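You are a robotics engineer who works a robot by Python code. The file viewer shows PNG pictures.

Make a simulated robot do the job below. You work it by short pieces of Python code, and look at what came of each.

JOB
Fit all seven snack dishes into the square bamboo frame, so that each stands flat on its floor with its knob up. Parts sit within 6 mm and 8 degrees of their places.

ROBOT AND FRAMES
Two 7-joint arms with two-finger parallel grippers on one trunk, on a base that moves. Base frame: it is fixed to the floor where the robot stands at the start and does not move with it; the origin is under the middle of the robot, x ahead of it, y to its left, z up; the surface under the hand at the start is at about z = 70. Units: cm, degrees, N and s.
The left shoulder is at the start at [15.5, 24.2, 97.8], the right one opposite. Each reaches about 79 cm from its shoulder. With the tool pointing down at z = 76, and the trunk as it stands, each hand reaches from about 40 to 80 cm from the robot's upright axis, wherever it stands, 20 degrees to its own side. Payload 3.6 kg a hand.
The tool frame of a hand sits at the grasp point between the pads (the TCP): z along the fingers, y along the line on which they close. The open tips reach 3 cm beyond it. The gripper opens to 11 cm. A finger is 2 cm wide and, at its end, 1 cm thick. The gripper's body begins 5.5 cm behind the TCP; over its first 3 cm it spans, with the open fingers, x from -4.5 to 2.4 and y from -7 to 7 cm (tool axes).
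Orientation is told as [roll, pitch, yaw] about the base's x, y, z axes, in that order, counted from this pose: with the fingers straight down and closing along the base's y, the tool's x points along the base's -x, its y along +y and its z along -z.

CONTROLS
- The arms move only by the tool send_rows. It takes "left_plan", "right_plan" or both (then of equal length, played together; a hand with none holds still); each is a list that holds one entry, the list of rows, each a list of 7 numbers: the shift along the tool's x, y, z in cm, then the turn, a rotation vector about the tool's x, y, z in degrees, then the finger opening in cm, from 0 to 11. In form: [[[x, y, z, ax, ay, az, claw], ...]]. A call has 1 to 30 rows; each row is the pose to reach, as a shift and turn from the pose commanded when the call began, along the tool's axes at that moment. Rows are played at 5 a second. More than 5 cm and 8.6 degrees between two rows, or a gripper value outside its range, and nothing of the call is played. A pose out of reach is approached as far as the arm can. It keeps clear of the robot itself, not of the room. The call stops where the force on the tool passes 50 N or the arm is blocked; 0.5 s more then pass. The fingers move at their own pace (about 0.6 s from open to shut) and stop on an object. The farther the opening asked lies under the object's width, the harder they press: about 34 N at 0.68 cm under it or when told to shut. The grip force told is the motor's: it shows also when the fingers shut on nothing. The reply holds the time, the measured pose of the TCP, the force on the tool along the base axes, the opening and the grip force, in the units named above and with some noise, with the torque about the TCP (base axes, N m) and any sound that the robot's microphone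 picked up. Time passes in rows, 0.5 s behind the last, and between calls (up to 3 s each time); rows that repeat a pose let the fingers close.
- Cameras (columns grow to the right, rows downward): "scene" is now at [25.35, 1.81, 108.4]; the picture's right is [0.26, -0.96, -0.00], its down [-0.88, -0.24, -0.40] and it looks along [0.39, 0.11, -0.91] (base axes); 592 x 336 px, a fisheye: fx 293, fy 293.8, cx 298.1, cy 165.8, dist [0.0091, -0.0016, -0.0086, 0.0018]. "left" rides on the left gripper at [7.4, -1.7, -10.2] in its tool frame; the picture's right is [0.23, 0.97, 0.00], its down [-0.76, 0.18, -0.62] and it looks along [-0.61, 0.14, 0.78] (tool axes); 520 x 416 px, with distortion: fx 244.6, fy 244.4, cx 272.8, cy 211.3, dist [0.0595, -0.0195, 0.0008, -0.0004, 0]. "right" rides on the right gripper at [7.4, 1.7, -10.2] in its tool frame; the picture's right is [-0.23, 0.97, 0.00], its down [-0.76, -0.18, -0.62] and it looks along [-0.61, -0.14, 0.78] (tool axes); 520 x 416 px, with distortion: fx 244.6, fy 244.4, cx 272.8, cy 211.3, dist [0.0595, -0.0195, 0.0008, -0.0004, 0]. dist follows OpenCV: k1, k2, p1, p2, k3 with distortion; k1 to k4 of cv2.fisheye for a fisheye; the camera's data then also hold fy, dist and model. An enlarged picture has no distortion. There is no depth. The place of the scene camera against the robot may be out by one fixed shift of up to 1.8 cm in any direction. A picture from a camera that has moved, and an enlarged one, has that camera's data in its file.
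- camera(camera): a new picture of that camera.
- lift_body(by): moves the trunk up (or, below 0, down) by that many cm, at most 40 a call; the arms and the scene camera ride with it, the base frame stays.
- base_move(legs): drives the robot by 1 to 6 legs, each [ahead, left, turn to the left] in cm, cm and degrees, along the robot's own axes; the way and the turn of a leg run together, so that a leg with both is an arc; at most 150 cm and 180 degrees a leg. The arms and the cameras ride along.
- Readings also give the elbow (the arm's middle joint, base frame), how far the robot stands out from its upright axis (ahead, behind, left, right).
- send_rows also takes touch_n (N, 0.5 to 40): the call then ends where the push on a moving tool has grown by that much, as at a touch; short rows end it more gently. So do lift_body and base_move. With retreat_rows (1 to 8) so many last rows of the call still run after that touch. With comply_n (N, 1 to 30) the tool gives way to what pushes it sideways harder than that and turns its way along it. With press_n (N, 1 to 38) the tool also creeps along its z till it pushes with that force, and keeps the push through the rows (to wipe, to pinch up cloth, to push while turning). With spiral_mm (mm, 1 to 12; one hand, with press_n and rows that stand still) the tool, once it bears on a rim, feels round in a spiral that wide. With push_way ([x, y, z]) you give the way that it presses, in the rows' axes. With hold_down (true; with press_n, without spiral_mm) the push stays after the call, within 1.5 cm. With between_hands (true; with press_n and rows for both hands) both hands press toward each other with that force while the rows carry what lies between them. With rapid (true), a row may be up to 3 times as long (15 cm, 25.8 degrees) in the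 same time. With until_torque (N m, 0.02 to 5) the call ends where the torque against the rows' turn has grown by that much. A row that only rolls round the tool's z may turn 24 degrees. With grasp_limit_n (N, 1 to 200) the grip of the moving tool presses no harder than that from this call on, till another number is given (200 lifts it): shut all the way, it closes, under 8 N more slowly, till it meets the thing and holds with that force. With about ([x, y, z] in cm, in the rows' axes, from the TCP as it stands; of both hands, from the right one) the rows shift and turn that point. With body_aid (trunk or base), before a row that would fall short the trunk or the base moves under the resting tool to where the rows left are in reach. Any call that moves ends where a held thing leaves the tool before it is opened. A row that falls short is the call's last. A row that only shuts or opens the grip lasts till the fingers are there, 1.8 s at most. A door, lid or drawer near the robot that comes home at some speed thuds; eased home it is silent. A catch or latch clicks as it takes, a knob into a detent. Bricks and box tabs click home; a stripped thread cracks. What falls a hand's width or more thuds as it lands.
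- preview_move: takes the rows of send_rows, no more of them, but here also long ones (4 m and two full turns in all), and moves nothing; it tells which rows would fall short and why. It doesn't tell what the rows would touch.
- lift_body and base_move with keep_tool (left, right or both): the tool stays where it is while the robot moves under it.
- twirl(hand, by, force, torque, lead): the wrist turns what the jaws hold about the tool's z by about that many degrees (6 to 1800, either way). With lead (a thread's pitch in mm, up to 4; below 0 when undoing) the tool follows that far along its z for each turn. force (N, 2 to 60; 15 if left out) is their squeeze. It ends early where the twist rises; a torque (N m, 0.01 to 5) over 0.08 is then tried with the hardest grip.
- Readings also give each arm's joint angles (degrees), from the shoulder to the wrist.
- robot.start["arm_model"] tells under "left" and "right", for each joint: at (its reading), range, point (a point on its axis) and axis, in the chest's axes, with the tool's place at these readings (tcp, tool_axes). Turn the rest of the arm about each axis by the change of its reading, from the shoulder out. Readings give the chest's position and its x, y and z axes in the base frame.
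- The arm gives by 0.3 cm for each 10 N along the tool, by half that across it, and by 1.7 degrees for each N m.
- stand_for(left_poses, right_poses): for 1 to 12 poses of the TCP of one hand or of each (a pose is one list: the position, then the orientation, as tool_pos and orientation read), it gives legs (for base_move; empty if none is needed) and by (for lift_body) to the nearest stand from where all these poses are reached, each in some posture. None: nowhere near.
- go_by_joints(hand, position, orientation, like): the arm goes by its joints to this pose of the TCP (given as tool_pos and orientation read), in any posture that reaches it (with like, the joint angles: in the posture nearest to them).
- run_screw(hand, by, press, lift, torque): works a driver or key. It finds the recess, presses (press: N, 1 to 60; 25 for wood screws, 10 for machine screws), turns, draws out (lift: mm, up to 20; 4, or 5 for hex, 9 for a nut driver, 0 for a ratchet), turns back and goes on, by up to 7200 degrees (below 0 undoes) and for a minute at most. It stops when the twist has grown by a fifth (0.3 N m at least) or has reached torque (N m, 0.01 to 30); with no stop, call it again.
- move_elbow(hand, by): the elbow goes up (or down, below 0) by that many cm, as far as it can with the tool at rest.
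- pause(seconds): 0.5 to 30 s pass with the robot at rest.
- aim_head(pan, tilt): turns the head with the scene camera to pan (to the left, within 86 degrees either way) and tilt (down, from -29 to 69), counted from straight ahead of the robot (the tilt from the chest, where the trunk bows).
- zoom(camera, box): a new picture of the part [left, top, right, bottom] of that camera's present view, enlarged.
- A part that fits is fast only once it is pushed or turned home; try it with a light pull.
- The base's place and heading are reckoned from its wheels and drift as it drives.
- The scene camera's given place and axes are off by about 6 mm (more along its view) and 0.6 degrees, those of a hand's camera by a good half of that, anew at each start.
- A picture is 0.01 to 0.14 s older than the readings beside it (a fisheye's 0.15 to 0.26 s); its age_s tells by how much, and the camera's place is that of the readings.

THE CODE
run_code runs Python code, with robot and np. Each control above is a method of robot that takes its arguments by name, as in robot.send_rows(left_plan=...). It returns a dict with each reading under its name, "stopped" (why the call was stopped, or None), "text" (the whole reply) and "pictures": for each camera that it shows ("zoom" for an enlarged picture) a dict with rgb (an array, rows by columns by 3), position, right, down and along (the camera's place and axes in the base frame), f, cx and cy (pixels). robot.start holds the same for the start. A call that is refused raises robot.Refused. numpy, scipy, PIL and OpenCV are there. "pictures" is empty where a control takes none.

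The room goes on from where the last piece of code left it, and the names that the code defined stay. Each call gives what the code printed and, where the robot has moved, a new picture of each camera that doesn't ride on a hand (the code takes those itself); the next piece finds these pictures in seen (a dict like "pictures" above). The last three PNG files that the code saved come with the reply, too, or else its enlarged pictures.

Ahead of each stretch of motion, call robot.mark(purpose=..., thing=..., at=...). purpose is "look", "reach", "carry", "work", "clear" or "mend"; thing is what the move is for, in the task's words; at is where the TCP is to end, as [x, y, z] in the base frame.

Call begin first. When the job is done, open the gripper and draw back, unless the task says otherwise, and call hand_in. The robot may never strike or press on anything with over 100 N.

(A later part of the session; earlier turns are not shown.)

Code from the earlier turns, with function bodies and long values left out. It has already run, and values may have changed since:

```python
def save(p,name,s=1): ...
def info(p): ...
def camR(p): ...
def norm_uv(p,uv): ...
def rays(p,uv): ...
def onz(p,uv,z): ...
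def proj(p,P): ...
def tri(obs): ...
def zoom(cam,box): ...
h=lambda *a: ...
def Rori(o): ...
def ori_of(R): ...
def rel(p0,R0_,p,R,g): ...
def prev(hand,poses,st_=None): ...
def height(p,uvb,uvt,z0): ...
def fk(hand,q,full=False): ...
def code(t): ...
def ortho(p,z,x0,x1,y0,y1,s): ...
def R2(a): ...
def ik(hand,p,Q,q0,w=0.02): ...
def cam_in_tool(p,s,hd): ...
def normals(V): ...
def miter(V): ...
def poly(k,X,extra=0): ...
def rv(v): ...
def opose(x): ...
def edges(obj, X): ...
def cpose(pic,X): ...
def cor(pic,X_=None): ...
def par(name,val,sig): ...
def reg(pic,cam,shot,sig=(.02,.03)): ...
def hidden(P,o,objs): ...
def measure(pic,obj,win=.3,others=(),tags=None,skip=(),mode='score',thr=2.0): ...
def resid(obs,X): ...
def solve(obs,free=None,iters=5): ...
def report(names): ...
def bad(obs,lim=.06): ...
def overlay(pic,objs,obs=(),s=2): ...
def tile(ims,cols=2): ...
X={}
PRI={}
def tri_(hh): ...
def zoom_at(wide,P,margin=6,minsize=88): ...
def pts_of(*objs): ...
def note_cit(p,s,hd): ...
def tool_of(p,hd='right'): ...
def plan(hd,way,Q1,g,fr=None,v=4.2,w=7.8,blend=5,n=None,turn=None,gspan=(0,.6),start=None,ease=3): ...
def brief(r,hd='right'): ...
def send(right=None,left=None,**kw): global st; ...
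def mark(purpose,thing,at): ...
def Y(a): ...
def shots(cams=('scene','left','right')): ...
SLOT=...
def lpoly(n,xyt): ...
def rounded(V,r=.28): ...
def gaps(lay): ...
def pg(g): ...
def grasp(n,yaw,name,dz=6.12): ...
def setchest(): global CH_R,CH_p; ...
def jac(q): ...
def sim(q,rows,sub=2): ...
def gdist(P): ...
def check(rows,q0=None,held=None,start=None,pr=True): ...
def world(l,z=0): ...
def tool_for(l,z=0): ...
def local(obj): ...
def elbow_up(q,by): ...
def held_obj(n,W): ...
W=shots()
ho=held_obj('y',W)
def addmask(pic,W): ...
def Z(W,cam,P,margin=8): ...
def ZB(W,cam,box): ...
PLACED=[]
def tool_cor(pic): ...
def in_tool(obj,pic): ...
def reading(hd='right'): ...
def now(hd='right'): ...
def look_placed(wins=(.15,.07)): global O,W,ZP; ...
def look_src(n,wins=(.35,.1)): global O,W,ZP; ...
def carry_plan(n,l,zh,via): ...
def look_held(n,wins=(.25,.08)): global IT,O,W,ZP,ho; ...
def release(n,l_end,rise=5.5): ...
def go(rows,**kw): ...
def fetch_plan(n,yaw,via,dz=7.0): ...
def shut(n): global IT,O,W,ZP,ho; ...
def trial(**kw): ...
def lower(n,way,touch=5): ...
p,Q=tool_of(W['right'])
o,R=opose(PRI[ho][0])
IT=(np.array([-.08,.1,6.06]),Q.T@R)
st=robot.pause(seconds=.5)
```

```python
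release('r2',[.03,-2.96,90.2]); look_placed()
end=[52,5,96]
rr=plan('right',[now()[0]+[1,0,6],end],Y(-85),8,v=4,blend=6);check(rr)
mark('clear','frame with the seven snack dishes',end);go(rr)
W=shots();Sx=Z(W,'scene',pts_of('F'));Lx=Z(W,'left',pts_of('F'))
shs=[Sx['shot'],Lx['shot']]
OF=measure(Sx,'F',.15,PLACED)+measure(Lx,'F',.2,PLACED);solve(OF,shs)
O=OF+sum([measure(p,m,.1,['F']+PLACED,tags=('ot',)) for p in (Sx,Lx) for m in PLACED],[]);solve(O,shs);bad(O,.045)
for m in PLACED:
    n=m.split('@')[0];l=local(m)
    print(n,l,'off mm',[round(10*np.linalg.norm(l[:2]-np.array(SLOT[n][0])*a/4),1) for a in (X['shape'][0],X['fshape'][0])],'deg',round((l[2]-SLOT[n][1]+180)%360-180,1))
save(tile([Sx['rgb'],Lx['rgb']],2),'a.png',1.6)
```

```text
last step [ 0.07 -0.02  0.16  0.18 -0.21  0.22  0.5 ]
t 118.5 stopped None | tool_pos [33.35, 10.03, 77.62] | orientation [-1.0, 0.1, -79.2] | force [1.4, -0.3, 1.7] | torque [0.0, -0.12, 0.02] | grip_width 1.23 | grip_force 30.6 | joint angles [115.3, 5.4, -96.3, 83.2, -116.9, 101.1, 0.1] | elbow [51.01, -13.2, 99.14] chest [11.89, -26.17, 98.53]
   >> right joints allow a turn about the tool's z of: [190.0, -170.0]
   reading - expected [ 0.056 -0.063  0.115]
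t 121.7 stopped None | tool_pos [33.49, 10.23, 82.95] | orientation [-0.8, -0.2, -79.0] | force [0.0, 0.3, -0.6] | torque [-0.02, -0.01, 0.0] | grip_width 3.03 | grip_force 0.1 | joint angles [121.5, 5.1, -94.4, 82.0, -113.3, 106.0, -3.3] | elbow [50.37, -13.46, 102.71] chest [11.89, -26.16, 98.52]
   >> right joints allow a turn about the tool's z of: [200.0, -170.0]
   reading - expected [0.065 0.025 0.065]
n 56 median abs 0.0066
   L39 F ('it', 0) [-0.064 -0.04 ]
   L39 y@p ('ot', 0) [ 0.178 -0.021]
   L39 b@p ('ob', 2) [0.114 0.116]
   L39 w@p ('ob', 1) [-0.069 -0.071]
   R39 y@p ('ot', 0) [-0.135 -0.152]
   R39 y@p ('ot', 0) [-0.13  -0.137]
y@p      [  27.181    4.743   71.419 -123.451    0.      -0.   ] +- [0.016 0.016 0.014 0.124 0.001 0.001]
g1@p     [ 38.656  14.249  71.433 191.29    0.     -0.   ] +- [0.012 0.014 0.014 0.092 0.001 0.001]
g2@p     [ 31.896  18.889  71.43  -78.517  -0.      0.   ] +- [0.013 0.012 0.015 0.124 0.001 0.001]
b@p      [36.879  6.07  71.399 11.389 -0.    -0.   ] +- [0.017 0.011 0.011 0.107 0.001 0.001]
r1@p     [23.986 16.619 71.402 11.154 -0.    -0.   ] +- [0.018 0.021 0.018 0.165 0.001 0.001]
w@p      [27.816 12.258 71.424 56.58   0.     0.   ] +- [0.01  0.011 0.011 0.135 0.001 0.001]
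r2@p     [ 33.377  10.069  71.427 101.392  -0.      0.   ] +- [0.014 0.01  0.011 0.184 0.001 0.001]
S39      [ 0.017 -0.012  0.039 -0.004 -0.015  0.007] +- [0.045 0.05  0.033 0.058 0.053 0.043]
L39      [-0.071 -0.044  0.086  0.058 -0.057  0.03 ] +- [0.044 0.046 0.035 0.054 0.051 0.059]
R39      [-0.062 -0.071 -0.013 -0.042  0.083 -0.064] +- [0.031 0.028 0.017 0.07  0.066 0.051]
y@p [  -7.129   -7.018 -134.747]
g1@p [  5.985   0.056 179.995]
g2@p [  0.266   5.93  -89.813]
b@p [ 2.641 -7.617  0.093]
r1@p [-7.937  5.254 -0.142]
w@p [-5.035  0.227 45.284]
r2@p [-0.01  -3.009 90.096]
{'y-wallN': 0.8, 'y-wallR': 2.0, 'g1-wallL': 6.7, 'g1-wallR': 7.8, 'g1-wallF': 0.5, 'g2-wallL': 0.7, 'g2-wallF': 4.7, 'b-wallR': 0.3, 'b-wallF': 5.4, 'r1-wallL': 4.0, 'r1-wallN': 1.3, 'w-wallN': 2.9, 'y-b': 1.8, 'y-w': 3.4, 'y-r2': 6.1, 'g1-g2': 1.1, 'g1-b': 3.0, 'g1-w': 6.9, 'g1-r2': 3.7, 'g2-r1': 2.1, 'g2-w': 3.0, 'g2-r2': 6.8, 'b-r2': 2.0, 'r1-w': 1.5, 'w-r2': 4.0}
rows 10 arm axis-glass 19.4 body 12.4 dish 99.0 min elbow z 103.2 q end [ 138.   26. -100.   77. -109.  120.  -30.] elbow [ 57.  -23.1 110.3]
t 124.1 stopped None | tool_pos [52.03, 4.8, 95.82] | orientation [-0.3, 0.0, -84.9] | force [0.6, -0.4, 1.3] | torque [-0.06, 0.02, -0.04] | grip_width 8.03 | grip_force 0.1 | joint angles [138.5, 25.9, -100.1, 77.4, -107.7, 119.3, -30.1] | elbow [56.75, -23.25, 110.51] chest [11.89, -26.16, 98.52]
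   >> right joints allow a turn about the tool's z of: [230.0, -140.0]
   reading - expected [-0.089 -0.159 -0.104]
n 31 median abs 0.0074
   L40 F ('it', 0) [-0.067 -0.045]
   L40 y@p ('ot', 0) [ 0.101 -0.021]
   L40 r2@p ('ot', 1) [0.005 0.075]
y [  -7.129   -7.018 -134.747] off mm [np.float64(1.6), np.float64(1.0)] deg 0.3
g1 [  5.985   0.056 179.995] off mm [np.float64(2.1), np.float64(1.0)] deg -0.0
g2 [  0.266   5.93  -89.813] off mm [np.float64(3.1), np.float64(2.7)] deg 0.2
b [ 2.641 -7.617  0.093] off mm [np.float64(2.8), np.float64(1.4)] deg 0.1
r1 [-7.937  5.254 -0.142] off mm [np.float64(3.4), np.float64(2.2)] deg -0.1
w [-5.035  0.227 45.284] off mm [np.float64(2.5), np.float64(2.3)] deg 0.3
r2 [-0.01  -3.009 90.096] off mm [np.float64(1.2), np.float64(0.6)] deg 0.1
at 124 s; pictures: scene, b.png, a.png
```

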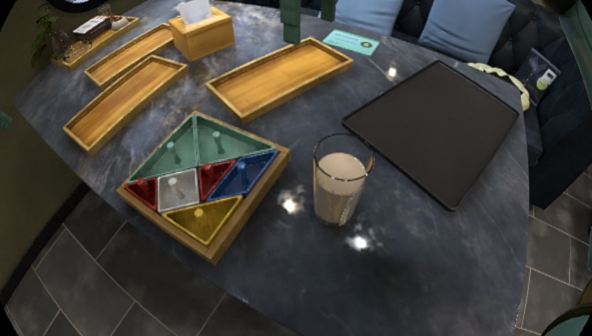

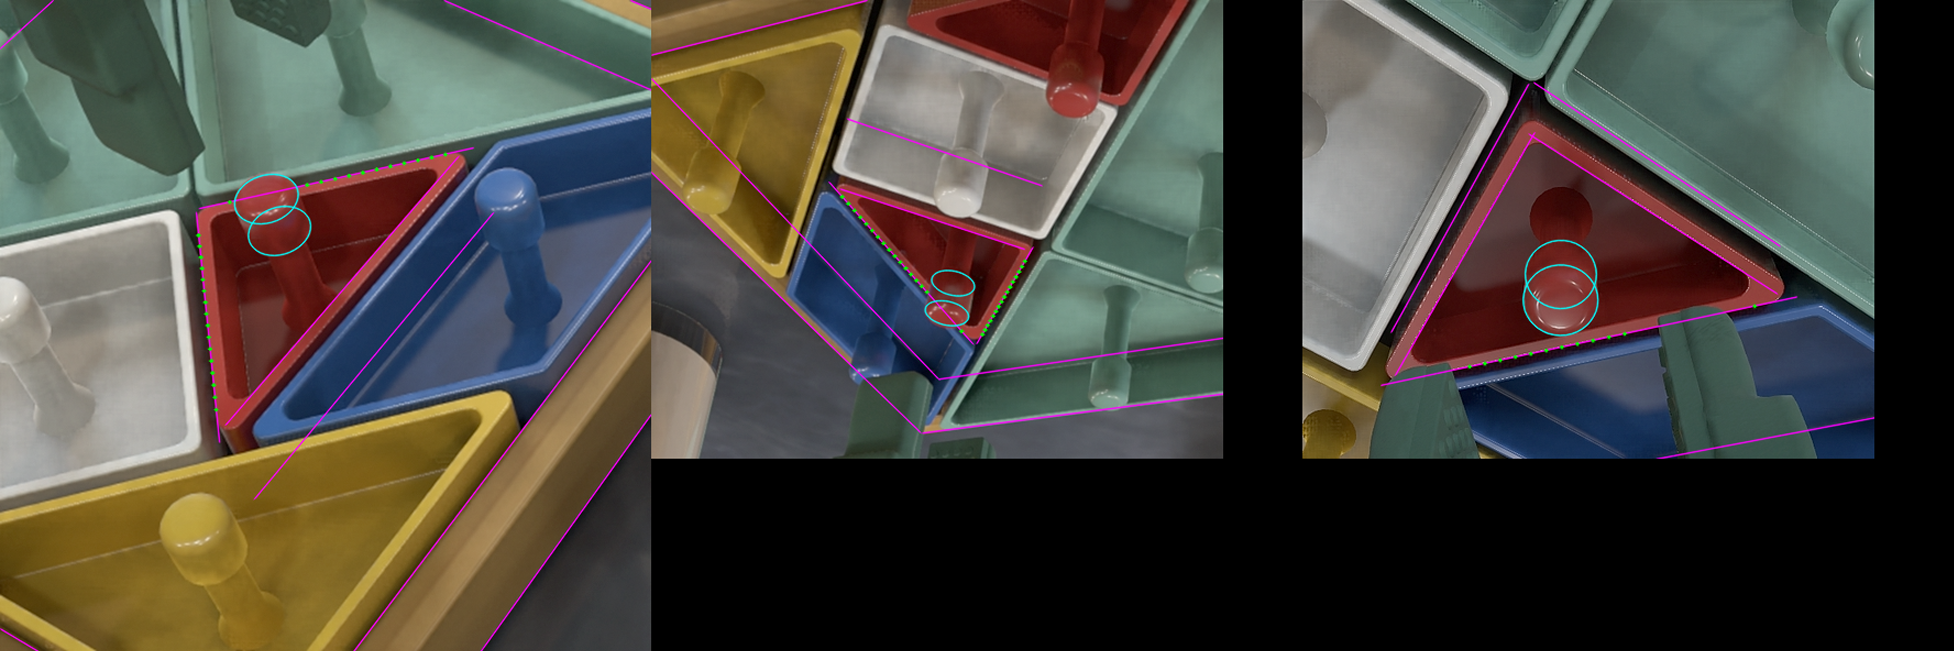

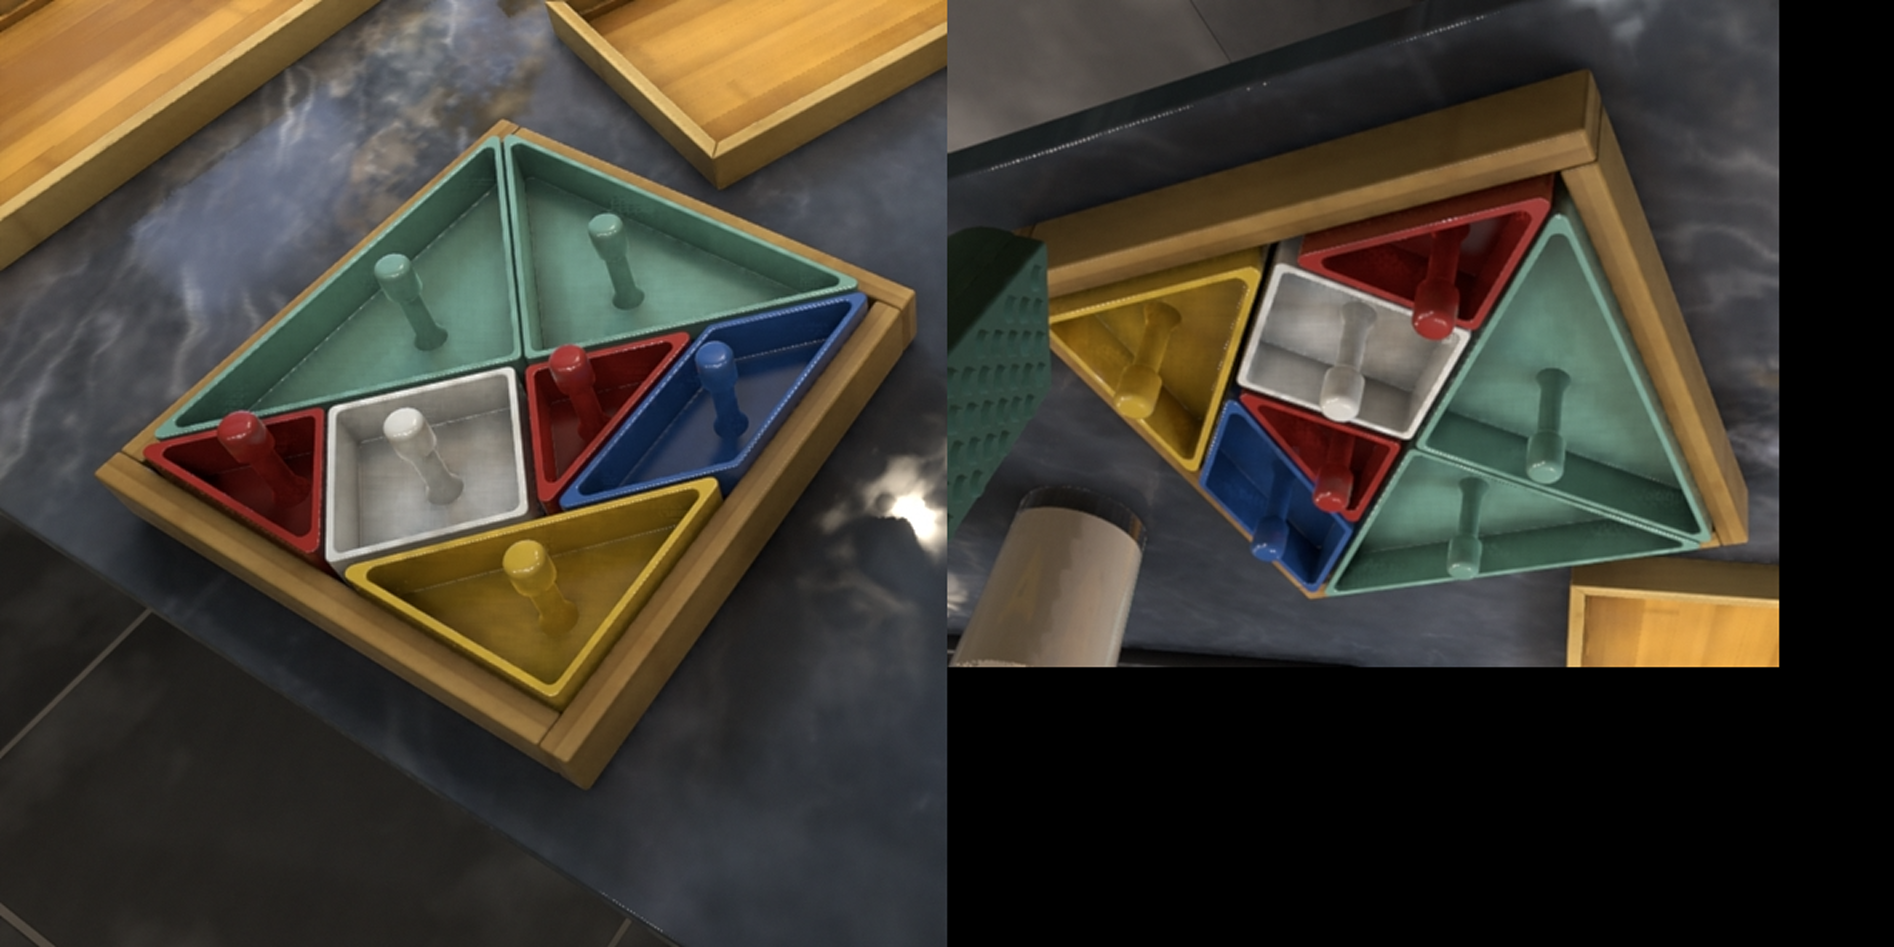

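Request:
hand_in()

```text
Handed in.
```

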